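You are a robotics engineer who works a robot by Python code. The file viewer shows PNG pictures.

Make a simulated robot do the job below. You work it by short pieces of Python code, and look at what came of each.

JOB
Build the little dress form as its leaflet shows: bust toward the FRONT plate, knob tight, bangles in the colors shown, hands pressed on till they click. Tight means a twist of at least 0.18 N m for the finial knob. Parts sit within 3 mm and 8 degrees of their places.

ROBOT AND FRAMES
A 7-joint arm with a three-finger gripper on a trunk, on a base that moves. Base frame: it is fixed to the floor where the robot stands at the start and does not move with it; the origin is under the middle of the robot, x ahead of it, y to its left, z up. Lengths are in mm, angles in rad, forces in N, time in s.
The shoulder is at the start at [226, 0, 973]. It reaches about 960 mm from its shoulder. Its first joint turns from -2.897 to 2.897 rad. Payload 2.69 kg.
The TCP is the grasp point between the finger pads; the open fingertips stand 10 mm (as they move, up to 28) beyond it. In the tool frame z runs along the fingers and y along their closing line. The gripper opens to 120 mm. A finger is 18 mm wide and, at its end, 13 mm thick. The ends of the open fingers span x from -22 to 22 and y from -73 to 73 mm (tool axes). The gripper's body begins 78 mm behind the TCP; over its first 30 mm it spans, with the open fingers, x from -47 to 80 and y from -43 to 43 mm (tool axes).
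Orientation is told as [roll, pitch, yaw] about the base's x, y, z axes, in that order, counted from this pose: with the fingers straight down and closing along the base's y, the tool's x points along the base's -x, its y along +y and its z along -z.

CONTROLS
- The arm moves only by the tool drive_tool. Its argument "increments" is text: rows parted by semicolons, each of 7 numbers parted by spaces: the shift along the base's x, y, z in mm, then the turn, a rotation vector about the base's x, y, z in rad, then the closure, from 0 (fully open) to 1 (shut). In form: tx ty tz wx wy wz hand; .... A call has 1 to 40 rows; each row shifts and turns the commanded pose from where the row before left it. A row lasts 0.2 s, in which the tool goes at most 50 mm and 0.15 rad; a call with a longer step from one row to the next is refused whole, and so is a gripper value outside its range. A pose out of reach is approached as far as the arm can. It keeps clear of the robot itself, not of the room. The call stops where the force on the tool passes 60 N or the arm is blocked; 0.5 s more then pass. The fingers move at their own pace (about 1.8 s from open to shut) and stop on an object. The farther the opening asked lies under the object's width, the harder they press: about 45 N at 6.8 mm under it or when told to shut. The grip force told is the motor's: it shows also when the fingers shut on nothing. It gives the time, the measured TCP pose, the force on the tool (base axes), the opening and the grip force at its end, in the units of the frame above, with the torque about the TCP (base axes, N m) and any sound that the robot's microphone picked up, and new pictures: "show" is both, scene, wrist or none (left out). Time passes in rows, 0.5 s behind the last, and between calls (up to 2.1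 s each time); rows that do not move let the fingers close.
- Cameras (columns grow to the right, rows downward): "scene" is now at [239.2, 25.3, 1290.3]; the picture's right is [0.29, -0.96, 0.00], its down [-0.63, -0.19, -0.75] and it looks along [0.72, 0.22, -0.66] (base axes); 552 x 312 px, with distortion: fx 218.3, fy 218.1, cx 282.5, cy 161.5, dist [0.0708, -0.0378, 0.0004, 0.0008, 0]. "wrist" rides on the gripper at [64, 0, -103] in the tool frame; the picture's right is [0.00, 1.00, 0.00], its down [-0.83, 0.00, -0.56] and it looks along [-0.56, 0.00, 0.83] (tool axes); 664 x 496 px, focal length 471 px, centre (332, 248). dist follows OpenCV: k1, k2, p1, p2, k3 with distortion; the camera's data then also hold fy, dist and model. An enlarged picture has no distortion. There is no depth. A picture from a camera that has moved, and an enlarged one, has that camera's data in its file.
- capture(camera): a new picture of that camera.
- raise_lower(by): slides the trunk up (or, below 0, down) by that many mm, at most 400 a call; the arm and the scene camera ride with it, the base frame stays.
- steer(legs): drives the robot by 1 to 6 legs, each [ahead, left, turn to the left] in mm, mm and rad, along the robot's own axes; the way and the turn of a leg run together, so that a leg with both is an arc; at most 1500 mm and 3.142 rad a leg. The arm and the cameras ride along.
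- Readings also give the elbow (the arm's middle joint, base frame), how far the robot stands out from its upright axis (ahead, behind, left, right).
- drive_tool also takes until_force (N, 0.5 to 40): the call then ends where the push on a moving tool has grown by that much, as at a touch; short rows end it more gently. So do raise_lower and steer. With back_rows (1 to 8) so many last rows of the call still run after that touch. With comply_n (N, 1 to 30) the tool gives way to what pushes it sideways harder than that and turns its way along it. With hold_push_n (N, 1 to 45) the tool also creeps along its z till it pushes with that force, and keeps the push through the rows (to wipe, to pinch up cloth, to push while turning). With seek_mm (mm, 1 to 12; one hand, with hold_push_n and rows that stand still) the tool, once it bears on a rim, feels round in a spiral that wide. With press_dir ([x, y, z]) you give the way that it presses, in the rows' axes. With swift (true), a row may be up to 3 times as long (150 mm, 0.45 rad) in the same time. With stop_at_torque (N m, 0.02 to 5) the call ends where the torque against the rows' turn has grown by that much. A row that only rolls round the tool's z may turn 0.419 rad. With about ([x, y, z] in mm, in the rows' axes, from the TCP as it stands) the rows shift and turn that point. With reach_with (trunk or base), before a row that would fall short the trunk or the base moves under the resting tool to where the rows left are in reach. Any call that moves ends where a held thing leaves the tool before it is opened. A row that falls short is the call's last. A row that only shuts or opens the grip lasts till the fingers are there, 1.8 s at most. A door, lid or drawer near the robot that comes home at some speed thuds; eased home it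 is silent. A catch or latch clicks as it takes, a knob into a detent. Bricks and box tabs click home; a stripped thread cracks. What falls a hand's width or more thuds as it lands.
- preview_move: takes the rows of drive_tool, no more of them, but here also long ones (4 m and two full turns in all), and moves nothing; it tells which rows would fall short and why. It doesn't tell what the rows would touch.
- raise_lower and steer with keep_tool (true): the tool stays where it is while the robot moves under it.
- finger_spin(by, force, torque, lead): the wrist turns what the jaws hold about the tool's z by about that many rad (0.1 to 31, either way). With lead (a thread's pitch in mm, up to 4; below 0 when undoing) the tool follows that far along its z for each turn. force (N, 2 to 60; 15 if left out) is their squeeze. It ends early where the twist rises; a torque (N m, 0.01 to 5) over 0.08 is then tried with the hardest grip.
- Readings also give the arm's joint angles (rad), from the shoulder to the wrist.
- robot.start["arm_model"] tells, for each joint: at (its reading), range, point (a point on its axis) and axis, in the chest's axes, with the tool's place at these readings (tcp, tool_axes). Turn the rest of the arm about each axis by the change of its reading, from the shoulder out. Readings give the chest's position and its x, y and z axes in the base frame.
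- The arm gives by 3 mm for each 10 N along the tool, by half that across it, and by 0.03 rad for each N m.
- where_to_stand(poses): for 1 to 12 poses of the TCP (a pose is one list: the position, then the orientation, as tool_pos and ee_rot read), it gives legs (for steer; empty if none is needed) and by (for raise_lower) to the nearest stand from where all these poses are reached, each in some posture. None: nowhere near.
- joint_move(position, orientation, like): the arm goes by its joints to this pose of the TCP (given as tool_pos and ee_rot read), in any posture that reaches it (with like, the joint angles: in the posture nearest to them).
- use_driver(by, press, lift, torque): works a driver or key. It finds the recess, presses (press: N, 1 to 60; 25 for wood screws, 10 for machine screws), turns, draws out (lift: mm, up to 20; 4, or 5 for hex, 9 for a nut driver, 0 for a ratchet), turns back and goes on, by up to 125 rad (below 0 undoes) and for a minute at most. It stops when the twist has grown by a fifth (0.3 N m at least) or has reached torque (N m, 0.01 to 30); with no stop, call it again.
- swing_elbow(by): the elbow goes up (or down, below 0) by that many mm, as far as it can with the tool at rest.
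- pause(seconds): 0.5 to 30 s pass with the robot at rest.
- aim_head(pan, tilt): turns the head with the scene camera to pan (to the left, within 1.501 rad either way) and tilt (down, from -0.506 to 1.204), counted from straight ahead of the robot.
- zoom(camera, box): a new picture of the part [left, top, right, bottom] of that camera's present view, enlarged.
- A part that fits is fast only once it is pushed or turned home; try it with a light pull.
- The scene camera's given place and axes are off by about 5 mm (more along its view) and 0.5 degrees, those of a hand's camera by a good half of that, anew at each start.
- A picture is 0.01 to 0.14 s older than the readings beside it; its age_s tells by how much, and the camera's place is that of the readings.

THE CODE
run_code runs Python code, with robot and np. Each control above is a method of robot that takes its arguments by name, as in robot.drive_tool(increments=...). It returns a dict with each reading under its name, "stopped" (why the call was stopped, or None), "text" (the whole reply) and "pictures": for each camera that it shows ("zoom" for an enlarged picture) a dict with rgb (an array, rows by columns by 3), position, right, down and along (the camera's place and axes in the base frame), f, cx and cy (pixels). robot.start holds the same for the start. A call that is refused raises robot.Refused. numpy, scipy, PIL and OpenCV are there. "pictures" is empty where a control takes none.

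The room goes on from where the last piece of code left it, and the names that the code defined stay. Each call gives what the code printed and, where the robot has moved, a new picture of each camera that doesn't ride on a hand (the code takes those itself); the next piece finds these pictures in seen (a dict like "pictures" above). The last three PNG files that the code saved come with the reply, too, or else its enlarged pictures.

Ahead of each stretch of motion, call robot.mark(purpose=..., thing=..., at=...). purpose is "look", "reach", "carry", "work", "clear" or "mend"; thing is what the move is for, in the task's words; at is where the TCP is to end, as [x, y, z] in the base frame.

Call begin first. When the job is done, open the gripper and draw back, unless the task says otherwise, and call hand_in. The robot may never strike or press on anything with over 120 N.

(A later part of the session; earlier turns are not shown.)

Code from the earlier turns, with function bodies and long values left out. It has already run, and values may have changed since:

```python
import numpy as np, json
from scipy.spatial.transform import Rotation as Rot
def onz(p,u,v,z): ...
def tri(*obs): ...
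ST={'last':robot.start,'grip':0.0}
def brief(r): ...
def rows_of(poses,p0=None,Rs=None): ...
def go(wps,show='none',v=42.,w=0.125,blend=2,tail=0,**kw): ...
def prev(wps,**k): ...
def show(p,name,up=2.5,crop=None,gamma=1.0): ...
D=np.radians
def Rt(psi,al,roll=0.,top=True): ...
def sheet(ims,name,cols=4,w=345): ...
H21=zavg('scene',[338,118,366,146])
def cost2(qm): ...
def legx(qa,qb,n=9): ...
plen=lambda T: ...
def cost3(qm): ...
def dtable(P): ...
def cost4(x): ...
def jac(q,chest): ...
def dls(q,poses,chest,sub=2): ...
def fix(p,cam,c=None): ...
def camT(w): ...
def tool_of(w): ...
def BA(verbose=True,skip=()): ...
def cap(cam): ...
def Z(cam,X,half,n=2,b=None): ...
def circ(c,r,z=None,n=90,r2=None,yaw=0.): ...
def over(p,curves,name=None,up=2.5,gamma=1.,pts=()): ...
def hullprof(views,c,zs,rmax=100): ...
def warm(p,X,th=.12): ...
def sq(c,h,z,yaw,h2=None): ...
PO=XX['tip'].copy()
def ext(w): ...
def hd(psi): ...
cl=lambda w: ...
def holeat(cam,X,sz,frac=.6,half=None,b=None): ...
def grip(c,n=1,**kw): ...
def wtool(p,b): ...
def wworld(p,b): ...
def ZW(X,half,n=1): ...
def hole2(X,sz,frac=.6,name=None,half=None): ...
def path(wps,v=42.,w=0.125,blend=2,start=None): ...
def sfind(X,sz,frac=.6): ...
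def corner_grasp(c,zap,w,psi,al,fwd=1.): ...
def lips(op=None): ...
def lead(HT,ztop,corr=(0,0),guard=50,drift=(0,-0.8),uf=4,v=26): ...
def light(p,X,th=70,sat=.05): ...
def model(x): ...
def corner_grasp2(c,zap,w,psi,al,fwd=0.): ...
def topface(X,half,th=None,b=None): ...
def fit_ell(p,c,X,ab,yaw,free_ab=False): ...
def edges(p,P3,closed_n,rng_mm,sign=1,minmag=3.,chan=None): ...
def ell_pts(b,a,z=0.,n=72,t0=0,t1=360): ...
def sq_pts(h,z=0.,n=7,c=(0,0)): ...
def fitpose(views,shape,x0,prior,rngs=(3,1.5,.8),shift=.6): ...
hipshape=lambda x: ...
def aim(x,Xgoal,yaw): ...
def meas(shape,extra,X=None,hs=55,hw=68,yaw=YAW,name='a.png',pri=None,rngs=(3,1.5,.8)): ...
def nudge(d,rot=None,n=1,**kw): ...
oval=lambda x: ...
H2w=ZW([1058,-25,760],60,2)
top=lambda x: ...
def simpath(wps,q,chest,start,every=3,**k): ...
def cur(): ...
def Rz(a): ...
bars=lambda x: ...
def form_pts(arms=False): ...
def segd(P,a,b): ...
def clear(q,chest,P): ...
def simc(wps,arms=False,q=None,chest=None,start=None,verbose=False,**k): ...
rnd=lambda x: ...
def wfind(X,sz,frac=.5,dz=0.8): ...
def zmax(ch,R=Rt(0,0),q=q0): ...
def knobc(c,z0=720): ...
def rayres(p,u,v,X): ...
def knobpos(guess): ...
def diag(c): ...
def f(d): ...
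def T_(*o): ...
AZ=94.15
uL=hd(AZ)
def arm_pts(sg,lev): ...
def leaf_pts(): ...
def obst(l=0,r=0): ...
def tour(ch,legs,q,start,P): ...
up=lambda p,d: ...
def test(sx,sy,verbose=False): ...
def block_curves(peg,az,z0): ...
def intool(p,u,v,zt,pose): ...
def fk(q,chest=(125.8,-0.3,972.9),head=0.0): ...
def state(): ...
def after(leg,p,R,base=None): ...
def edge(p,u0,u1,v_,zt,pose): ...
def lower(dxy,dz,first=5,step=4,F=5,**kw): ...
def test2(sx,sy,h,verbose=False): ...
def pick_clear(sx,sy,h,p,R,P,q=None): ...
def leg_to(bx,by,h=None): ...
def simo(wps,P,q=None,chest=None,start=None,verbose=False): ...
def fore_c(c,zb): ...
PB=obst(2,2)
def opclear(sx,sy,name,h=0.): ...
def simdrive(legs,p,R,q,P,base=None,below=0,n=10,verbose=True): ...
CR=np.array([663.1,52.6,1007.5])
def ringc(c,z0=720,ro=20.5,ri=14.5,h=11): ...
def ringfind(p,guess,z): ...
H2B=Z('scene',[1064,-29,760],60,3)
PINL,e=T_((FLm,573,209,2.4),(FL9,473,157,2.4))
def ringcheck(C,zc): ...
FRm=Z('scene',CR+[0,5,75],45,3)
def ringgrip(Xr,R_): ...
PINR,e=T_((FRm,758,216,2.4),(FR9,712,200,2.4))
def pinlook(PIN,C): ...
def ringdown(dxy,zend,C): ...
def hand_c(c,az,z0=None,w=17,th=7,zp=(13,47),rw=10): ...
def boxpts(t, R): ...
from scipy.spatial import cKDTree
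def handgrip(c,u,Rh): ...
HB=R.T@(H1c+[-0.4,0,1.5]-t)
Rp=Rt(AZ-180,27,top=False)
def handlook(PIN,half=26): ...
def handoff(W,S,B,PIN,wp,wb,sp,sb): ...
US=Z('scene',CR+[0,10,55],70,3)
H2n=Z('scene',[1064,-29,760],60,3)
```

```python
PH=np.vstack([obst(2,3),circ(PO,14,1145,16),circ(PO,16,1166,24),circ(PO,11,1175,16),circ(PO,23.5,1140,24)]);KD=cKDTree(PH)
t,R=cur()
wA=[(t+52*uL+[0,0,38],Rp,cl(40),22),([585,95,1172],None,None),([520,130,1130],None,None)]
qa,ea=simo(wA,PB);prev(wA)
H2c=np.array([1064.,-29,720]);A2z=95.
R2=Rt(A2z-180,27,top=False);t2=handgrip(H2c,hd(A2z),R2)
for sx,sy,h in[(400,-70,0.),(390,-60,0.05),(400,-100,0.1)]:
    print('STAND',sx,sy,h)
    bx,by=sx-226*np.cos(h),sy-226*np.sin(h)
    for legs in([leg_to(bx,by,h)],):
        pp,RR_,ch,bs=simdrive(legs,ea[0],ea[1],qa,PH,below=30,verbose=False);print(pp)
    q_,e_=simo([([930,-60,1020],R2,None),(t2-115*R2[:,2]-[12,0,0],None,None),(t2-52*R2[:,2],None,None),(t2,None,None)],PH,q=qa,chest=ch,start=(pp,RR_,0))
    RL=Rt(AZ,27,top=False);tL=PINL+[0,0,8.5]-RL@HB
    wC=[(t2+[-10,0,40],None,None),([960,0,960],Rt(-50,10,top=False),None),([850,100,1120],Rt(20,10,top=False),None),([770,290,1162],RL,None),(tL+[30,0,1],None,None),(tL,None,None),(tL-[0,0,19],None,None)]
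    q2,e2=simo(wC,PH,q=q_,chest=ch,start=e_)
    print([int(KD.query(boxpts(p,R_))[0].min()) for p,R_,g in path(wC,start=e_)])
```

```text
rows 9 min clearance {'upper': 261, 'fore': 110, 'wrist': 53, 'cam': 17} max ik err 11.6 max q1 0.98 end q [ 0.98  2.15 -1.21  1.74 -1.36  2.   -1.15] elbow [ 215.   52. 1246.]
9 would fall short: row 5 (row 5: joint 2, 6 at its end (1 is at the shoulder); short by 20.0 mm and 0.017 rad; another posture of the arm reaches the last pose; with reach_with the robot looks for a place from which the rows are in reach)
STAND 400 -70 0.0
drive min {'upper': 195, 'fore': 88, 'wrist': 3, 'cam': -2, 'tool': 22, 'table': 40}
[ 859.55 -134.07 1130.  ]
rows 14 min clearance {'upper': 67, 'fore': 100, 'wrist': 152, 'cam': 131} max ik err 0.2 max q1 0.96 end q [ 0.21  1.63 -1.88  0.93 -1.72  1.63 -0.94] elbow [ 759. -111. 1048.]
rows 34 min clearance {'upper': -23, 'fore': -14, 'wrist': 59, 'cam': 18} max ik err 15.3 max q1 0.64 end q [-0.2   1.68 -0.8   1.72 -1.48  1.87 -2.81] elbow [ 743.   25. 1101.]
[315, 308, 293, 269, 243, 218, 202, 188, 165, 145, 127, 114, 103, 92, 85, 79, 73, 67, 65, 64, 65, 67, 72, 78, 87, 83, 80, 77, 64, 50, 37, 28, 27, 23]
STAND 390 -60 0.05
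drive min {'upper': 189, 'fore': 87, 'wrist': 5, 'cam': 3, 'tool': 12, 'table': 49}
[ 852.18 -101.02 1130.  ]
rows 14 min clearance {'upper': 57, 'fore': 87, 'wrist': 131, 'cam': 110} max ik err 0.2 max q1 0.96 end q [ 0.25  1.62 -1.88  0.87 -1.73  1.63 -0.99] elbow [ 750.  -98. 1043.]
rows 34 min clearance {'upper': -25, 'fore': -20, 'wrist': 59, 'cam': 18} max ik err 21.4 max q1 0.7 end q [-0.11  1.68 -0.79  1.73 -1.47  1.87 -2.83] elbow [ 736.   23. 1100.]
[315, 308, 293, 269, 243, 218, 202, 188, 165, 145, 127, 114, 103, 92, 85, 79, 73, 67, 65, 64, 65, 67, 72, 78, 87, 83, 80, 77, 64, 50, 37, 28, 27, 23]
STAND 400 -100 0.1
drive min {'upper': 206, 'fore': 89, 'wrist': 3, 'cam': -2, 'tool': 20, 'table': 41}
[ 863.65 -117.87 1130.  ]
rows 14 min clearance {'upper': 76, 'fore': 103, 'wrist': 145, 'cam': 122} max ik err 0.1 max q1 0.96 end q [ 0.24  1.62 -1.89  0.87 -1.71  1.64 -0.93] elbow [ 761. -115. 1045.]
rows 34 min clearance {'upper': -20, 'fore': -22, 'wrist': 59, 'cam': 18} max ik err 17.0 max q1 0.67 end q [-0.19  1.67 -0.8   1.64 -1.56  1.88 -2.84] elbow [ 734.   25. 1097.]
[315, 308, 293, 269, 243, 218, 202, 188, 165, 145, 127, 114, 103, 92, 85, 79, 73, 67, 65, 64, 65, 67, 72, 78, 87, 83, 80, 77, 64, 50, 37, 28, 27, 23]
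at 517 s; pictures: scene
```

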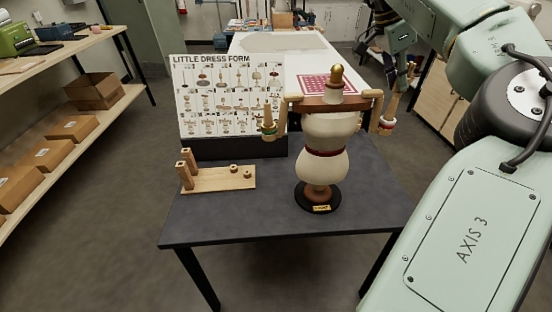

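```python
wA=[(t+52*uL+[0,0,34],Rp,cl(40),22),([600,95,1160],None,None),([555,20,1125],None,None)]
qa,ea=simo(wA,PB);prev(wA)
b0=tuple(ST['last']['robot x, y, heading'])
def leg_from(b0,bx,by,h):
    x_,y_,hh=b0;tn=h-hh;d=np.array([bx-x_,by-y_]);hm=hh+tn/2;k=1. if abs(tn)<1e-6 else (tn/2)/np.sin(tn/2)
    return [float(k*(d[0]*np.cos(hm)+d[1]*np.sin(hm))),float(k*(-d[0]*np.sin(hm)+d[1]*np.cos(hm))),float(tn)]
legs=[leg_from(b0,170,-75,-0.05)]
pp,RR_,ch,bs=simdrive(legs,ea[0],ea[1],qa,PH,below=30,verbose=True)
q_,e_=simo([([990,-60,980],R2,None),(t2-115*R2[:,2]-[12,0,0],None,None),(t2-52*R2[:,2],None,None),(t2,None,None)],PH,q=qa,chest=ch,start=(pp,RR_,0))
RL=Rt(AZ,27,top=False);tL=PINL+[0,0,8.5]-RL@HB
for mid in(-175,5):
    print('via',mid)
    wC=[(t2+[-10,0,40],None,None),([930,-110,960],Rt(-85,8,top=False),None),([790,-170,1080],Rt(mid,0,top=False),None),([680,-130,1130],Rt(AZ,15,top=False),None)]
    q2,e2=simo(wC,PH,q=q_,chest=ch,start=e_)
    lg=leg_from(bs,-93,190,-0.1)
    p3,R3,ch3,bs3=simdrive([lg],e2[0],e2[1],q2,PH,base=bs,below=50,verbose=False);print(p3)
    wD=[([540,350,1160],RL,None),(tL+[-30,0,1],None,None),(tL,None,None),(tL-[0,0,19],None,None)]
    q4,e4=simo(wD,PH,q=q2,chest=ch3,start=(p3,R3,0))
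    print([int(KD.query(boxpts(p,R_))[0].min()) for p,R_,g in path(wD,start=(p3,R3,0))])
```

```text
rows 9 min clearance {'upper': 261, 'fore': 110, 'wrist': 49, 'cam': 16} max ik err 7.1 max q1 1.0 end q [ 1.    2.08 -1.3   1.51 -1.54  1.94 -1.44] elbow [ 215.   36. 1223.]
9 every row is in reach
[-92.78 343.88  -0.28] [ 587.  -13. 1125.] {'upper': 337, 'fore': 117, 'wrist': 25, 'cam': 54, 'tool': 78, 'table': 279}
[-68.33 294.55  -0.25] [ 621.  -45. 1125.] {'upper': 312, 'fore': 104, 'wrist': 14, 'cam': 15, 'tool': 84, 'table': 258}
[-42.64 245.85  -0.22] [ 654.  -77. 1125.] {'upper': 292, 'fore': 96, 'wrist': 22, 'cam': -6, 'tool': 108, 'table': 235}
[-15.75 197.81  -0.2 ] [ 689. -107. 1125.] {'upper': 276, 'fore': 97, 'wrist': 45, 'cam': 3, 'tool': 140, 'table': 211}
[ 12.33 150.45  -0.18] [ 725. -137. 1125.] {'upper': 261, 'fore': 107, 'wrist': 79, 'cam': 40, 'tool': 177, 'table': 187}
[ 41.59 103.81  -0.15] [ 761. -166. 1125.] {'upper': 247, 'fore': 124, 'wrist': 116, 'cam': 81, 'tool': 217, 'table': 160}
[72.01 57.92 -0.13] [ 798. -193. 1125.] {'upper': 235, 'fore': 149, 'wrist': 154, 'cam': 123, 'tool': 259, 'table': 133}
[103.56  12.8   -0.1 ] [ 835. -220. 1125.] {'upper': 226, 'fore': 179, 'wrist': 192, 'cam': 166, 'tool': 302, 'table': 105}
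[136.23 -31.52  -0.08] [ 874. -246. 1125.] {'upper': 220, 'fore': 213, 'wrist': 232, 'cam': 210, 'tool': 344, 'table': 75}
[170.   -75.    -0.05] [ 913. -271. 1125.] {'upper': 216, 'fore': 249, 'wrist': 271, 'cam': 253, 'tool': 387, 'table': 44}
drive min {'upper': 216, 'fore': 96, 'wrist': 14, 'cam': -6, 'tool': 78, 'table': 44}
rows 15 min clearance {'upper': 71, 'fore': 102, 'wrist': 225, 'cam': 234} max ik err 0.2 max q1 0.98 end q [ 0.11  1.59 -1.82  0.86 -1.78  1.67 -0.96] elbow [ 757. -111. 1036.]
via -175
rows 34 min clearance {'upper': 80, 'fore': 118, 'wrist': 151, 'cam': 225} max ik err 0.2 max q1 1.64 end q [ 1.64  2.16 -0.92  2.02 -0.52  1.64  2.15] elbow [ 390. -374. 1256.]
drive min {'upper': 231, 'fore': 179, 'wrist': 90, 'cam': 157, 'tool': 105, 'table': 69}
[ 413.61  109.58 1130.  ]
rows 12 min clearance {'upper': 180, 'fore': 92, 'wrist': 59, 'cam': 18} max ik err 0.1 max q1 1.6 end q [ 0.48  2.12 -1.38  1.32 -0.74  1.51  2.41] elbow [ 405.   29. 1230.]
[181, 169, 155, 134, 112, 90, 78, 69, 46, 31, 27, 23]
via 5
rows 34 min clearance {'upper': 80, 'fore': 118, 'wrist': 111, 'cam': 145} max ik err 97.4 max q1 1.18 end q [ 0.99  1.56 -0.5   2.18 -0.79  2.01 -2.95] elbow [ 592. -389. 1065.]
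drive min {'upper': 226, 'fore': 172, 'wrist': 83, 'cam': 161, 'tool': 105, 'table': 69}
[ 413.61  109.58 1130.  ]
rows 12 min clearance {'upper': 80, 'fore': 59, 'wrist': 83, 'cam': 79} max ik err 108.2 max q1 0.96 end q [ 0.2   1.53 -0.63  1.64 -1.51  2.01 -2.95] elbow [ 483.   80. 1051.]
[181, 169, 155, 134, 112, 90, 78, 69, 46, 31, 27, 23]
at 517 s; pictures: scene
```

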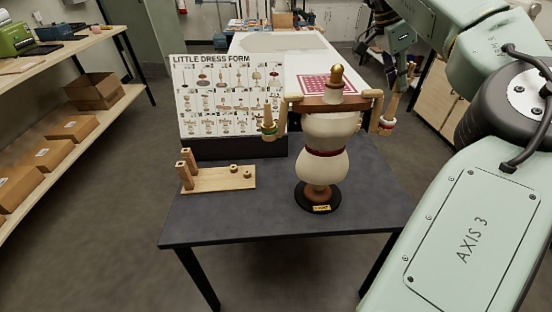

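```python
wA=[(t+52*uL+[0,0,34],Rp,cl(40),22),([590,95,1160],None,None),([535,-75,1105],None,None)]
qa,ea=simo(wA,PB,verbose=True);prev(wA)
print([int(cKDTree(circ(PINR,20,1176,20)).query(boxpts(p,R_))[0].min()) for p,R_,g in path(wA)])
pp,RR_,ch,bs=simdrive(legs,ea[0],ea[1],qa,PH,below=30,verbose=False);print(pp)
q_,e_=simo([([1000,-70,980],R2,None),(t2-115*R2[:,2]-[12,0,0],None,None),(t2-52*R2[:,2],None,None),(t2,None,None)],PH,q=qa,chest=ch,start=(pp,RR_,0))
wC=[(t2+[-10,0,40],None,None),([950,-70,950],Rt(-120,8,top=False),None),([790,-100,1130],Rt(-190,0,top=False),None)]
q2,e2=simo(wC,PH,q=q_,chest=ch,start=e_)
l1=leg_from(bs,-50,-20,-0.07);l2=leg_from((-50,-20,-0.07),-93,190,-0.1)
p3,R3,ch3,bs3=simdrive([l1,l2],e2[0],e2[1],q2,PH,base=bs,below=50,verbose=False);print(p3)
wD=[([530,330,1158],Rt(-245,20,top=False),None),(tL+[-50,0,1],RL,None),(tL,None,None),(tL-[0,0,19],None,None)]
q4,e4=simo(wD,PH,q=q2,chest=ch3,start=(p3,R3,0))
print([int(KD.query(boxpts(p,R_))[0].min()) for p,R_,g in path(wD,start=(p3,R3,0))])
```

```text
rows 12 min clearance {'upper': 262, 'fore': 110, 'wrist': 51, 'cam': 16} max ik err 2.9 max q1 1.12 end q [ 1.12  2.03 -1.33  1.44 -1.62  1.84 -1.63] elbow [ 183.   14. 1205.]
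[ 662.   67. 1145.] [ 0.59  2.12 -1.49  1.07 -1.61  1.94 -1.53] [ 320.  109. 1228.] {'upper': 265, 'fore': 110, 'wrist': 57, 'cam': 16}
[ 651.  105. 1170.] [ 0.56  2.16 -1.46  1.09 -1.57  2.01 -1.48] [ 321.  123. 1242.] {'upper': 269, 'fore': 126, 'wrist': 51, 'cam': 30}
[ 580.   62. 1149.] [ 0.87  2.13 -1.32  1.42 -1.51  1.98 -1.41] [ 248.   62. 1238.] {'upper': 342, 'fore': 140, 'wrist': 83, 'cam': 61}
[ 546.  -42. 1116.] [ 1.07  2.05 -1.32  1.45 -1.59  1.88 -1.57] [ 196.   23. 1213.] {'upper': 377, 'fore': 176, 'wrist': 115, 'cam': 107}
12 every row is in reach
[49, 62, 79, 89, 88, 77, 61, 48, 52, 62, 72, 77]
drive min {'upper': 217, 'fore': 108, 'wrist': 72, 'cam': 58, 'tool': 163, 'table': 44}
[ 916.75 -368.17 1105.  ]
rows 17 min clearance {'upper': 71, 'fore': 103, 'wrist': 242, 'cam': 261} max ik err 0.2 max q1 1.1 end q [ 0.12  1.58 -1.8   0.86 -1.8   1.68 -0.96] elbow [ 757. -112. 1033.]
rows 19 min clearance {'upper': 80, 'fore': 117, 'wrist': 137, 'cam': 221} max ik err 0.2 max q1 1.04 end q [ 1.04  2.07 -1.05  1.76 -0.94  1.91  1.09] elbow [ 564. -345. 1225.]
drive min {'upper': 234, 'fore': 155, 'wrist': 64, 'cam': 48, 'tool': 91, 'table': 66}
[ 524.98  134.04 1130.  ]
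rows 15 min clearance {'upper': 182, 'fore': 93, 'wrist': 59, 'cam': 18} max ik err 0.1 max q1 1.03 end q [ 0.48  2.12 -1.38  1.32 -0.74  1.51  2.4 ] elbow [ 404.   29. 1232.]
[69, 71, 63, 58, 56, 55, 52, 53, 55, 53, 48, 42, 33, 27, 23]
at 517 s; pictures: scene
```

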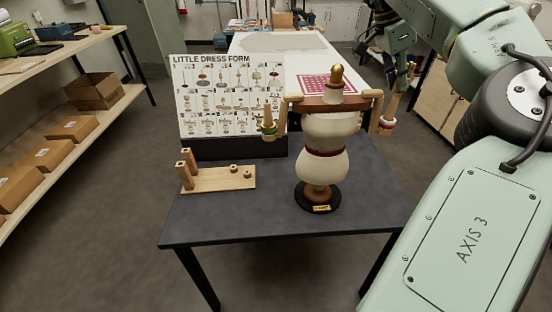

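```python
def fingerpts(t,R,w):
    g=[[x_,s*(w/2+d)-0.7,z_] for s,xs in[(1,np.linspace(-22,22,9)),(-1,np.linspace(-9,9,5))] for x_ in xs for z_ in np.arange(28,-60,-5.) for d in((0,6,13) if z_>-5 else (0,8,16,23))]
    return t+np.array(g)@R.T
def handpts(B,u):
    v=np.cross([0,0,1],u)
    g=[B+a*u+b_*v+[0,0,z_] for a in np.linspace(-17,17,9) for b_ in(-6,0,6) for z_ in np.arange(14,84,4.)]+[B+a*u+[0,0,z_] for a,z_ in[(-20,35),(-24,42),(-28,48)]]
    return np.array(g)
wA=[(t+22*uL+[0,0,28],Rp,cl(40),20),(t+66*uL+[0,0,28],None,None,25),([585,124,1160],None,None,35),([535,-75,1105],None,None)]
qa,ea=simo(wA,PB);prev(wA)
KH=cKDTree(handpts(PINR-[0,0,10.5],uL));KB=cKDTree(np.vstack([PB,circ(PO,16,1166,24),circ(PO,11,1175,16)]))
ps=path(wA,v=42/4,w=.125/4,blend=8) if False else path(wA)
for p,R_,g in ps: print(np.round(p),'fingers-hand',round(KH.query(fingerpts(p,R_,40))[0].min()),'fingers-form',round(KB.query(fingerpts(p,R_,40))[0].min()),'body-hand',round(KH.query(boxpts(p,R_))[0].min()),'body-form',round(KB.query(boxpts(p,R_))[0].min()))
```

```text
rows 13 min clearance {'upper': 261, 'fore': 111, 'wrist': 40, 'cam': 18} max ik err 11.8 max q1 1.11 end q [ 1.11  2.03 -1.33  1.44 -1.62  1.84 -1.63] elbow [ 183.   14. 1204.]
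13 would fall short: row 6 (row 6: joint 2, 6 at its end (1 is at the shoulder); short by 30.0 mm and 0.0 rad; another posture of the arm reaches the last pose; with reach_with the robot looks for a place from which the rows are in reach)
[ 663.   66. 1146.] fingers-hand 14 fingers-form 23 body-hand 52 body-form 21
[ 662.   74. 1157.] fingers-hand 14 fingers-form 21 body-hand 66 body-form 22
[ 661.   91. 1167.] fingers-hand 14 fingers-form 23 body-hand 84 body-form 26
[ 657.  111. 1170.] fingers-hand 16 fingers-form 25 body-hand 93 body-form 32
[ 642.  124. 1168.] fingers-hand 25 fingers-form 23 body-hand 98 body-form 36
[ 613.  125. 1164.] fingers-hand 28 fingers-form 19 body-hand 95 body-form 32
[ 588.  109. 1157.] fingers-hand 35 fingers-form 29 body-hand 85 body-form 40
[ 573.   78. 1147.] fingers-hand 39 fingers-form 43 body-hand 74 body-form 59
[ 564.   39. 1137.] fingers-hand 51 fingers-form 59 body-hand 61 body-form 80
[ 554.    1. 1126.] fingers-hand 64 fingers-form 72 body-hand 66 body-form 87
[ 544.  -37. 1115.] fingers-hand 78 fingers-form 96 body-hand 75 body-form 99
[ 538.  -64. 1108.] fingers-hand 96 fingers-form 116 body-hand 85 body-form 107
[ 535.  -75. 1105.] fingers-hand 104 fingers-form 123 body-hand 88 body-form 112
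at 517 s; pictures: scene
```

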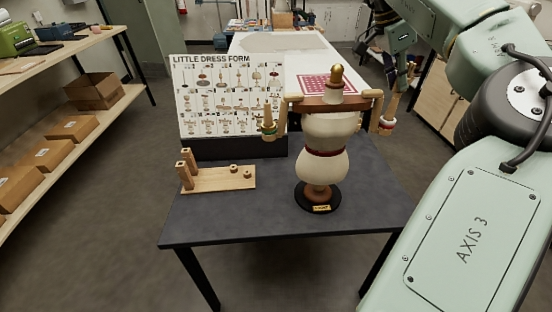

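```python
wA=[(t+22*uL+[0,0,24],Rp,cl(40),20),(t+64*uL+[0,0,20],Rt(AZ-180,22,top=False),None,25),([585,120,1148],Rt(AZ-180,18,top=False),None,35),([535,-75,1105],None,None)]
qa,ea=simo(wA,PB);prev(wA)
for p,R_,g in path(wA): print(np.round(p),'fingers-hand',round(KH.query(fingerpts(p,R_,40))[0].min()),'fingers-form',round(KB.query(fingerpts(p,R_,40))[0].min()),'body-hand',round(KH.query(boxpts(p,R_))[0].min()),'body-form',round(KB.query(boxpts(p,R_))[0].min()))
```

```text
rows 13 min clearance {'upper': 260, 'fore': 111, 'wrist': 44, 'cam': 18} max ik err 0.2 max q1 1.09 end q [ 1.09  2.02 -1.34  1.31 -1.5   1.86 -1.7 ] elbow [ 191.   16. 1203.]
13 every row is in reach
[ 663.   66. 1146.] fingers-hand 14 fingers-form 22 body-hand 52 body-form 21
[ 662.   75. 1155.] fingers-hand 14 fingers-form 19 body-hand 65 body-form 20
[ 661.   92. 1162.] fingers-hand 14 fingers-form 19 body-hand 79 body-form 24
[ 656.  111. 1163.] fingers-hand 16 fingers-form 19 body-hand 84 body-form 31
[ 640.  122. 1159.] fingers-hand 24 fingers-form 15 body-hand 84 body-form 35
[ 611.  121. 1153.] fingers-hand 27 fingers-form 10 body-hand 77 body-form 35
[ 587.  105. 1146.] fingers-hand 33 fingers-form 27 body-hand 67 body-form 47
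[ 573.   74. 1138.] fingers-hand 39 fingers-form 43 body-hand 64 body-form 66
[ 564.   36. 1130.] fingers-hand 52 fingers-form 59 body-hand 59 body-form 89
[ 554.   -1. 1121.] fingers-hand 64 fingers-form 72 body-hand 64 body-form 94
[ 544.  -39. 1113.] fingers-hand 81 fingers-form 97 body-hand 76 body-form 106
[ 538.  -65. 1107.] fingers-hand 99 fingers-form 118 body-hand 87 body-form 116
[ 535.  -75. 1105.] fingers-hand 108 fingers-form 127 body-hand 92 body-form 121
at 517 s; pictures: scene
```

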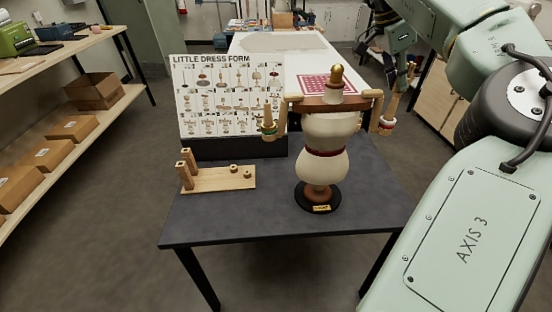

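```python
wA=[(t+22*uL+[0,0,26],Rp,cl(40),20),(t+64*uL+[0,0,25],Rt(AZ-180,21,top=False),None,25),([585,120,1155],Rt(AZ-180,16,top=False),None,35),([535,-75,1105],None,None)]
txt=robot.preview_move(increments=rows_of(path(wA)))['text'];print(txt)
if 'every row' in txt:
    robot.mark(purpose='clear',thing='hand',at=[585,120,1155])
    grip(cl(40))
    go(wA)
    US=Z('scene',CR+[0,20,75],100,3);show(US,'fl.png',2.4)
```

```text
every row is in reach
t 519.8 pos [662.3, 62.3, 1147.4] rot [0.008, -0.471, -1.498] F [1.2, 0.1, -0.5] T [0.01, -0.03, -0.02] open 40.0 gf 0.0 
 q [0.593, 2.117, -1.485, 1.066, -1.611, 1.937, -1.545] elbow [318.6, 111.2, 1229.2] chest [4.7, 353.9, 1038.3] stopped None
  >> mean force: [0.09, -0.12, 0.28]
  >> joints allow a turn about the tool's z of: [4.538, -1.396]
t 523.5 pos [534.8, -74.5, 1096.7] rot [-0.002, -0.284, -1.498] F [0.9, -0.3, -0.4] T [0.01, 0.01, 0.0] open 40.0 gf 0.1 
 q [1.087, 2.002, -1.332, 1.307, -1.497, 1.874, -1.702] elbow [192.4, 10.8, 1197.3] chest [4.7, 353.8, 1038.0] stopped None
  >> joints allow a turn about the tool's z of: [4.712, -1.222]
at 524 s; pictures: scene, fl.png
```

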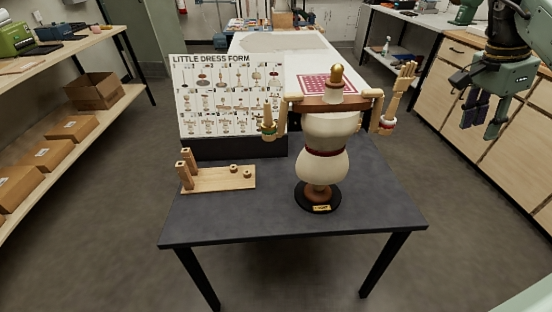

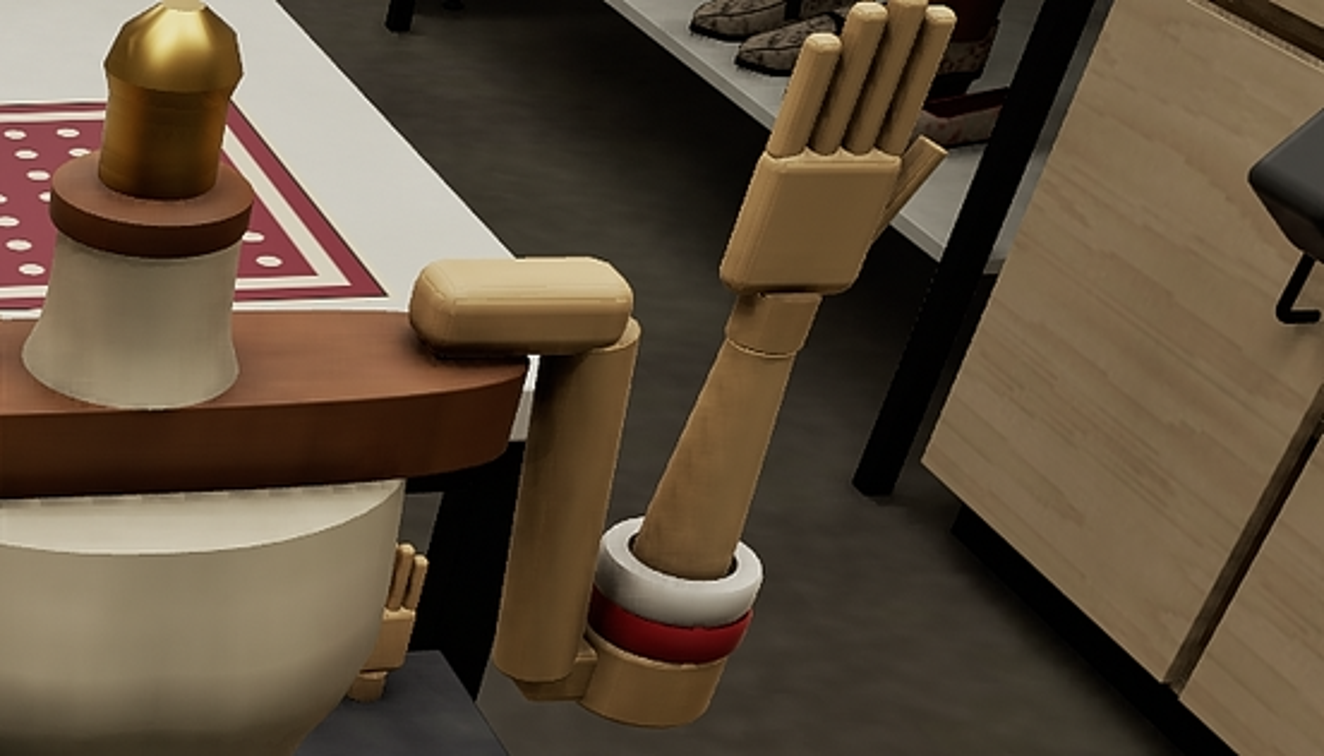

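```python
RH1=Z('scene',PINR+[0,0,35],55,3)
t,R=cur();legs=[leg_to(170,-75,-0.05)]
simdrive(legs,t,R,state()[0],PH,below=30,verbose=False)
robot.mark(purpose='reach',thing='second hand',at=[1064,-20,770])
r=brief(robot.steer(legs=legs))
H2C=Z('scene',[1064,-29,762],45,4);show(H2C,'a.png',2.4)
RH2=Z('scene',PINR+[0,0,35],55,3);show(RH2,'b.png',2.4);show(RH1,'c.png',2.4)
```

```text
drive min {'upper': 217, 'fore': 129, 'wrist': 85, 'cam': 68, 'tool': 163, 'table': 44}
t 527.4 pos [913.5, -371.1, 1096.6] rot [-0.004, -0.286, -1.246] F [0.0, 0.5, -0.1] T [-0.02, -0.05, -0.01] open 40.0 gf 0.0 
 q [1.086, 2.0, -1.332, 1.304, -1.497, 1.874, -1.703] elbow [559.4, -371.5, 1197.4] chest [292.8, -88.8, 1038.7] stopped None
at 527 s; pictures: scene, a.png, b.png, c.png
```

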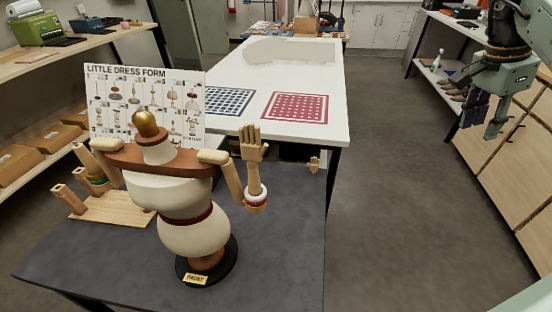

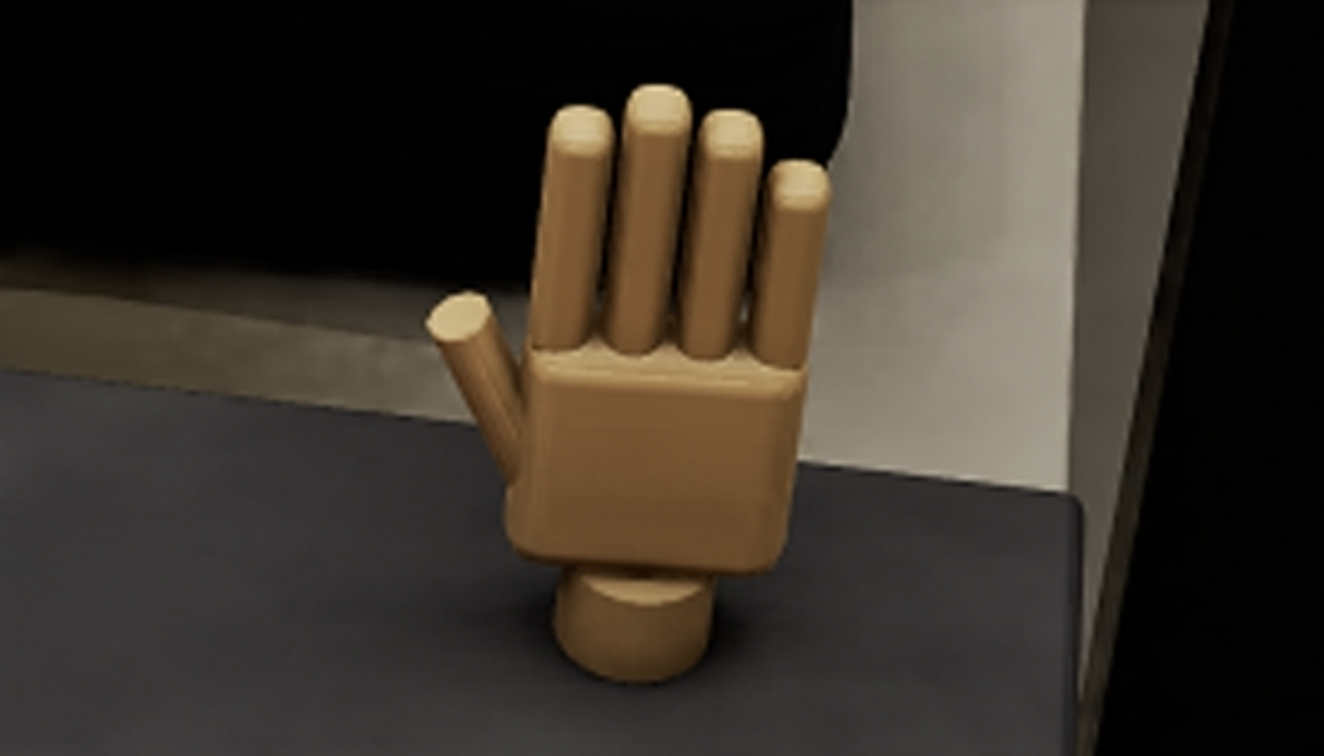

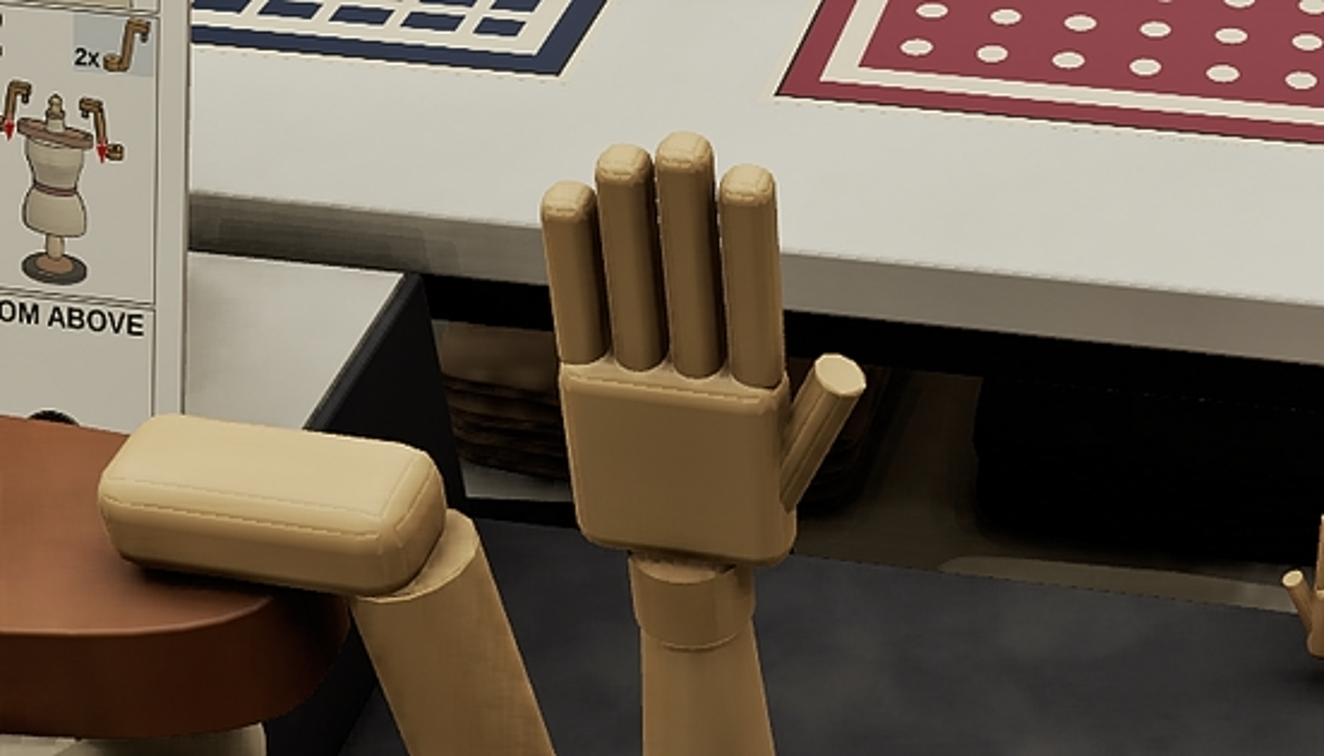

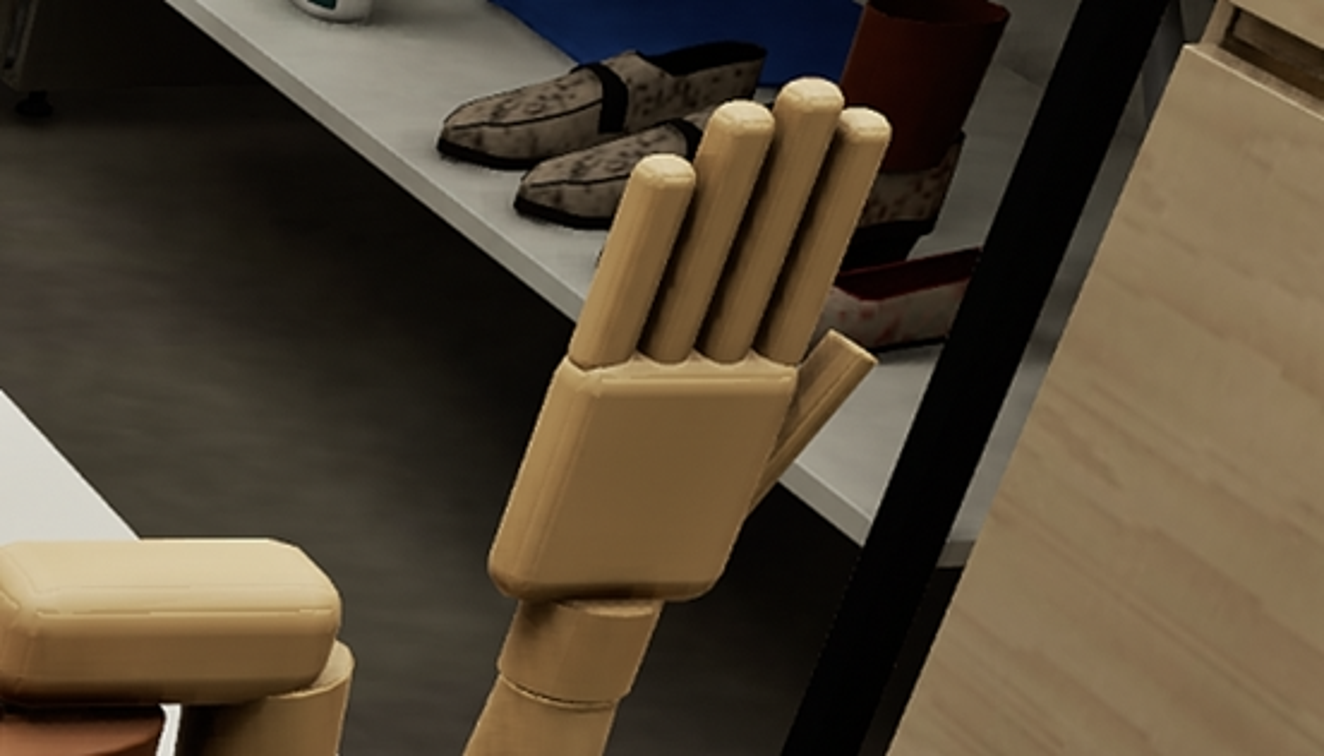

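```python
tp=np.array([T_((RH2,*a,2.4),(RH1,*b_,2.4))[0] for a,b_ in[((568,195),(665,166)),((624,157),(745,111)),((685,145),(812,89)),((748,178),(862,118)),((840,375),(855,347))]])
print(tp,'centre',tp[:4].mean(0),'axis',90-np.degrees(np.arctan(np.polyfit(tp[:,1],tp[:,0],1)[0])))
tp2=np.array([onz(H2C,(u+.5)/2.4-.5,(v+.5)/2.4-.5,z) for (u,v),z in[((799,176),794.1),((731,125),800.3),((658,100),802.9),((581,122),799.5),((458,318),768.5)]]);print(tp2)
H2c=tp2[:4].mean(0);H2c[2]=720;A2z=90-np.degrees(np.arctan(np.polyfit(tp2[:,1],tp2[:,0],1)[0]));print(H2c,A2z)
s_=fix(cap('scene'),'scene')
print('white table corner',tri((s_,349.5,141.5),(FRm,1187/2.4,367/2.4)))
sheet([over(p,hand_c(H2c,A2z,th=6,rw=9.5),None,2,0.8) for p in(H2C,fix(H21,'scene'),H2n,H2w)],'a.png',2,690)
```

```text
[[ 662.7   62.  1168.1]
 [ 663.4   53.2 1175.1]
 [ 664.4   44.5 1177.6]
 [ 664.6   36.  1173.7]
 [ 664.9   24.8 1142.3]] centre [ 663.77   48.92 1173.62] axis 93.45474327496134
[[1066.62  -41.49  794.1 ]
 [1066.4   -32.96  800.3 ]
 [1065.68  -24.3   802.9 ]
 [1063.64  -15.9   799.5 ]
 [1061.2    -4.17  768.5 ]]
[1065.58  -28.66  720.  ] 98.55295559461204
white table corner (array([1119.61, -143.57,  858.64]), [0.3, 0.3])
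at 527 s; pictures: a.png
```

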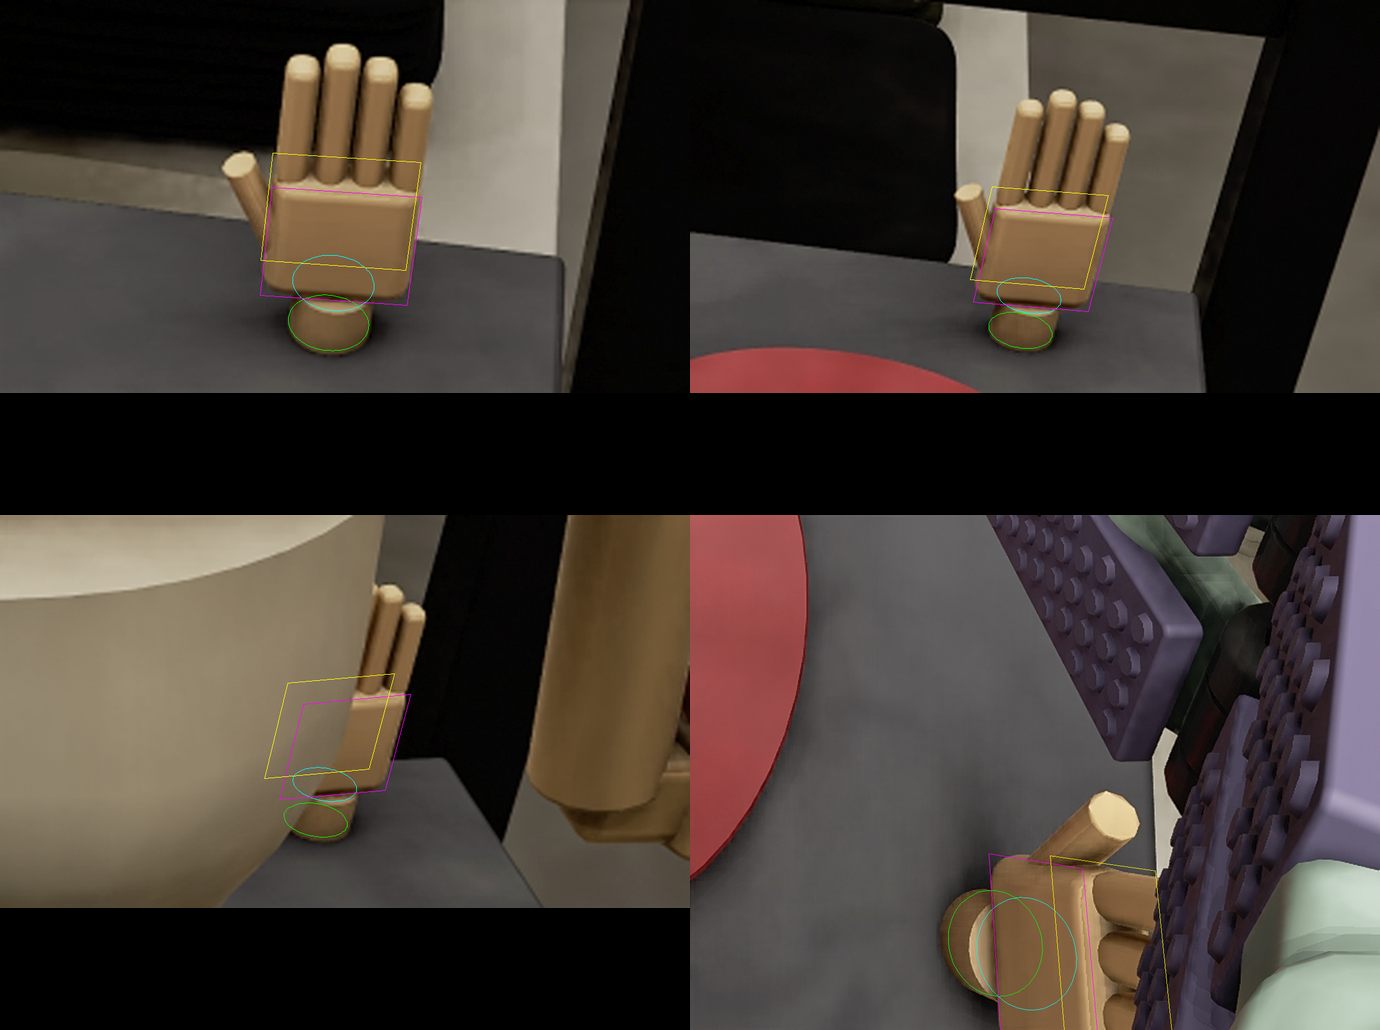

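```python
for p,pts,s in[(FRm,[(1187,367),(900,360),(450,347),(200,338)],2.4),(RH2,[(1320,310),(800,257),(450,222),(195,190)],2.4)]:
    print([np.round(onz(p,u/s,v/s,858.6),1) for u,v in pts])
print('lower edge',[np.round(tri((RH2,u/2.4,v/2.4),(s_,349.5,141.5))[0]) for u,v in[]])
WT=Z('scene',[1110,0,830],130,3);over(WT,[np.array([[1119.6,-143.6,858.6],[1119.6,250,858.6]])]+hand_c(H2c,A2z),'a.png',2.4)
```

```text
[array([1119.1, -143.6,  858.6]), array([1113.4,  -81.7,  858.6]), array([1105.3,   16. ,  858.6]), array([1101.6,   70.7,  858.6])]
[array([1103.4,   -0.2,  858.6]), array([1090.3,  189.9,  858.6]), array([1080.5,  324.4,  858.6]), array([1077.3,  428.4,  858.6])]
lower edge []
at 527 s; pictures: a.png
```

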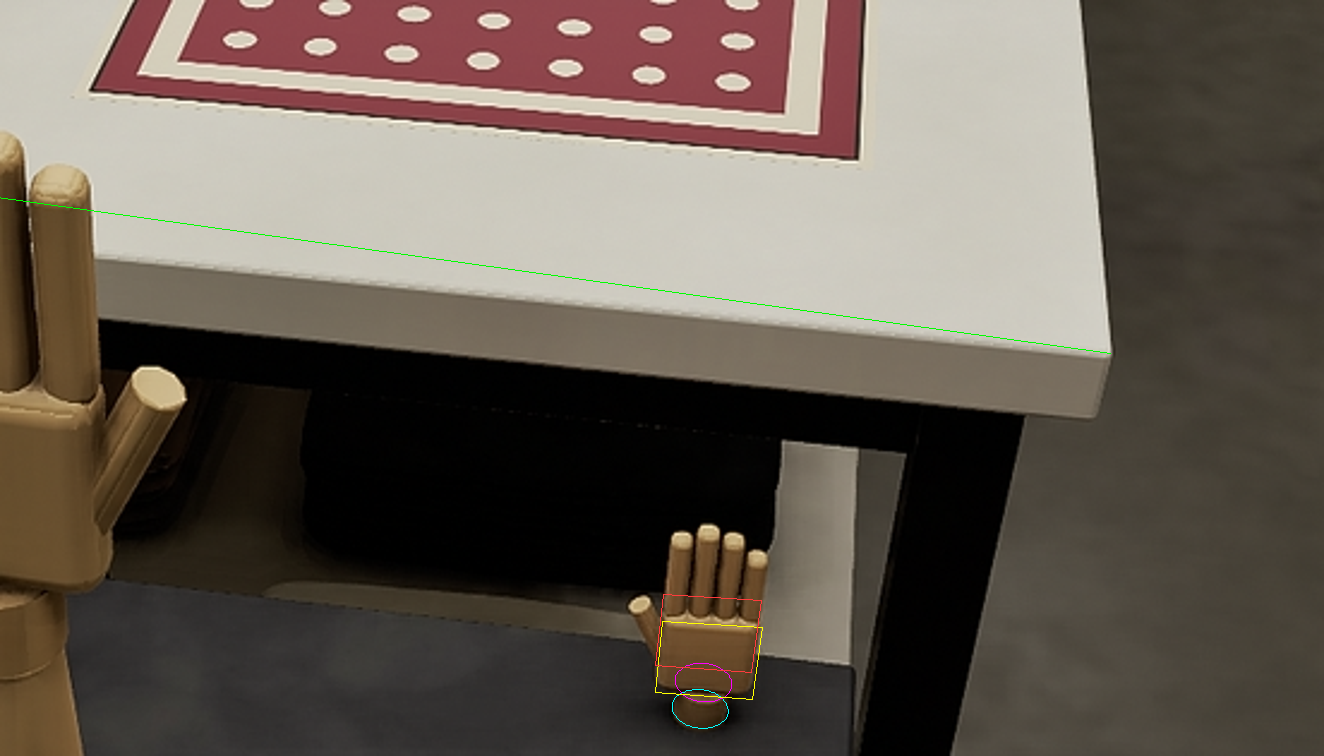

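```python
H2c=np.array([1063.8,-29.2,720]);A2z=96.;u2=hd(A2z)
def grip2(c,az,tilt=6,lean=20):
    u=hd(az);T=Rot.from_rotvec(-D(tilt)*u).as_matrix();Rl_=Rt(az-180,lean,top=False)
    piv=np.array(c)+[0,0,39+1]
    p=np.array(c)+[0,0,30+1]-3*u-28*Rl_[:,2]+Rl_@[0,0.7,0]
    return piv+T@(p-piv),T@Rl_
t2,R2=grip2(H2c,A2z);print(t2,R2[:,2])
slab=np.array([[1119.1-(y_+143.6)*0.0835,y_,z_] for y_ in np.arange(-143,300,4.) for z_ in np.arange(828,860,5.)]);KSL=cKDTree(slab)
wps=[([985,-120,1010],R2,cl(34)),(t2-135*R2[:,2]-[12,0,0],None,None),(t2-100*R2[:,2],None,None,30),(t2-66*R2[:,2],None,None,25)]
simo(wps+[(t2,None,None)],PH);prev(wps+[(t2,None,None)])
def bodyface(t,R): return t+np.array([[x_,43,z_] for x_ in np.linspace(-47,47,12) for z_ in np.arange(-78,-160,-6.)])@R.T
print([(int(KSL.query(bodyface(p,R_))[0].min()),int(KSL.query(fingerpts(p,R_,34))[0].min())) for p,R_,g in path(wps+[(t2,None,None,15)])])
```

```text
[1062.01  -22.78  777.29] [ 0.13 -0.33 -0.93]
rows 18 min clearance {'upper': 110, 'fore': 127, 'wrist': 232, 'cam': 259} max ik err 0.2 max q1 1.08 end q [ 0.25  1.62 -1.78  1.06 -1.77  1.55 -0.87] elbow [ 747. -164. 1048.]
18 every row is in reach
[(375, 333), (353, 307), (326, 273), (302, 241), (282, 211), (263, 187), (243, 167), (221, 144), (194, 117), (166, 91), (139, 65), (111, 42), (84, 29), (60, 17), (41, 14), (27, 13), (17, 12), (13, 12), (12, 12), (11, 12)]
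at 527 s; pictures: scene
```

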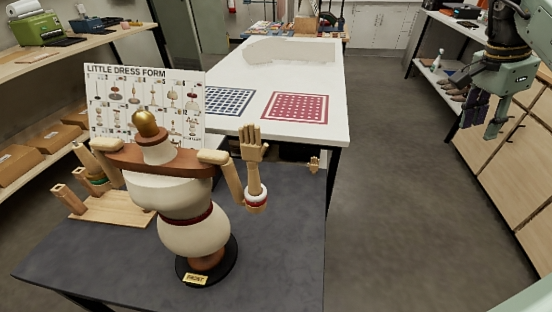

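```python
wps=[([985,-120,1010],R2,cl(34)),(t2-140*R2[:,2]-[12,0,0],None,None),(t2-92*R2[:,2],None,None,25)]
go(wps,tail=1)
w=cap('wrist');wf=wworld(fix(w,'wrist'),w)
edge_l=np.array([[1119.1-(y_+143.6)*0.0835,y_,858.6+1] for y_ in np.linspace(-143,30,12)])
over(wf,[edge_l,edge_l-[0,0,30]]+hand_c(H2c+[0,0,1],A2z,th=6,rw=9.5),'w.png',2,0.8)
HW=ZW(H2c+[0,0,42],50,2);over(HW,hand_c(H2c+[0,0,1],A2z,th=6,rw=9.5),'uw.png',2,0.8)
```

```text
t 530.9 pos [1048.4, 5.7, 864.1] rot [0.106, -0.347, -1.502] F [0.4, -0.5, -0.9] T [0.01, -0.02, -0.02] open 34.2 gf 0.1 
 q [0.216, 1.745, -1.724, 1.089, -1.674, 1.67, -0.86] elbow [744.5, -152.1, 1093.8] chest [293.1, -89.2, 1038.7] stopped None
  >> joints allow a turn about the tool's z of: [3.84, -2.094]
at 531 s; pictures: scene, w.png, uw.png
```

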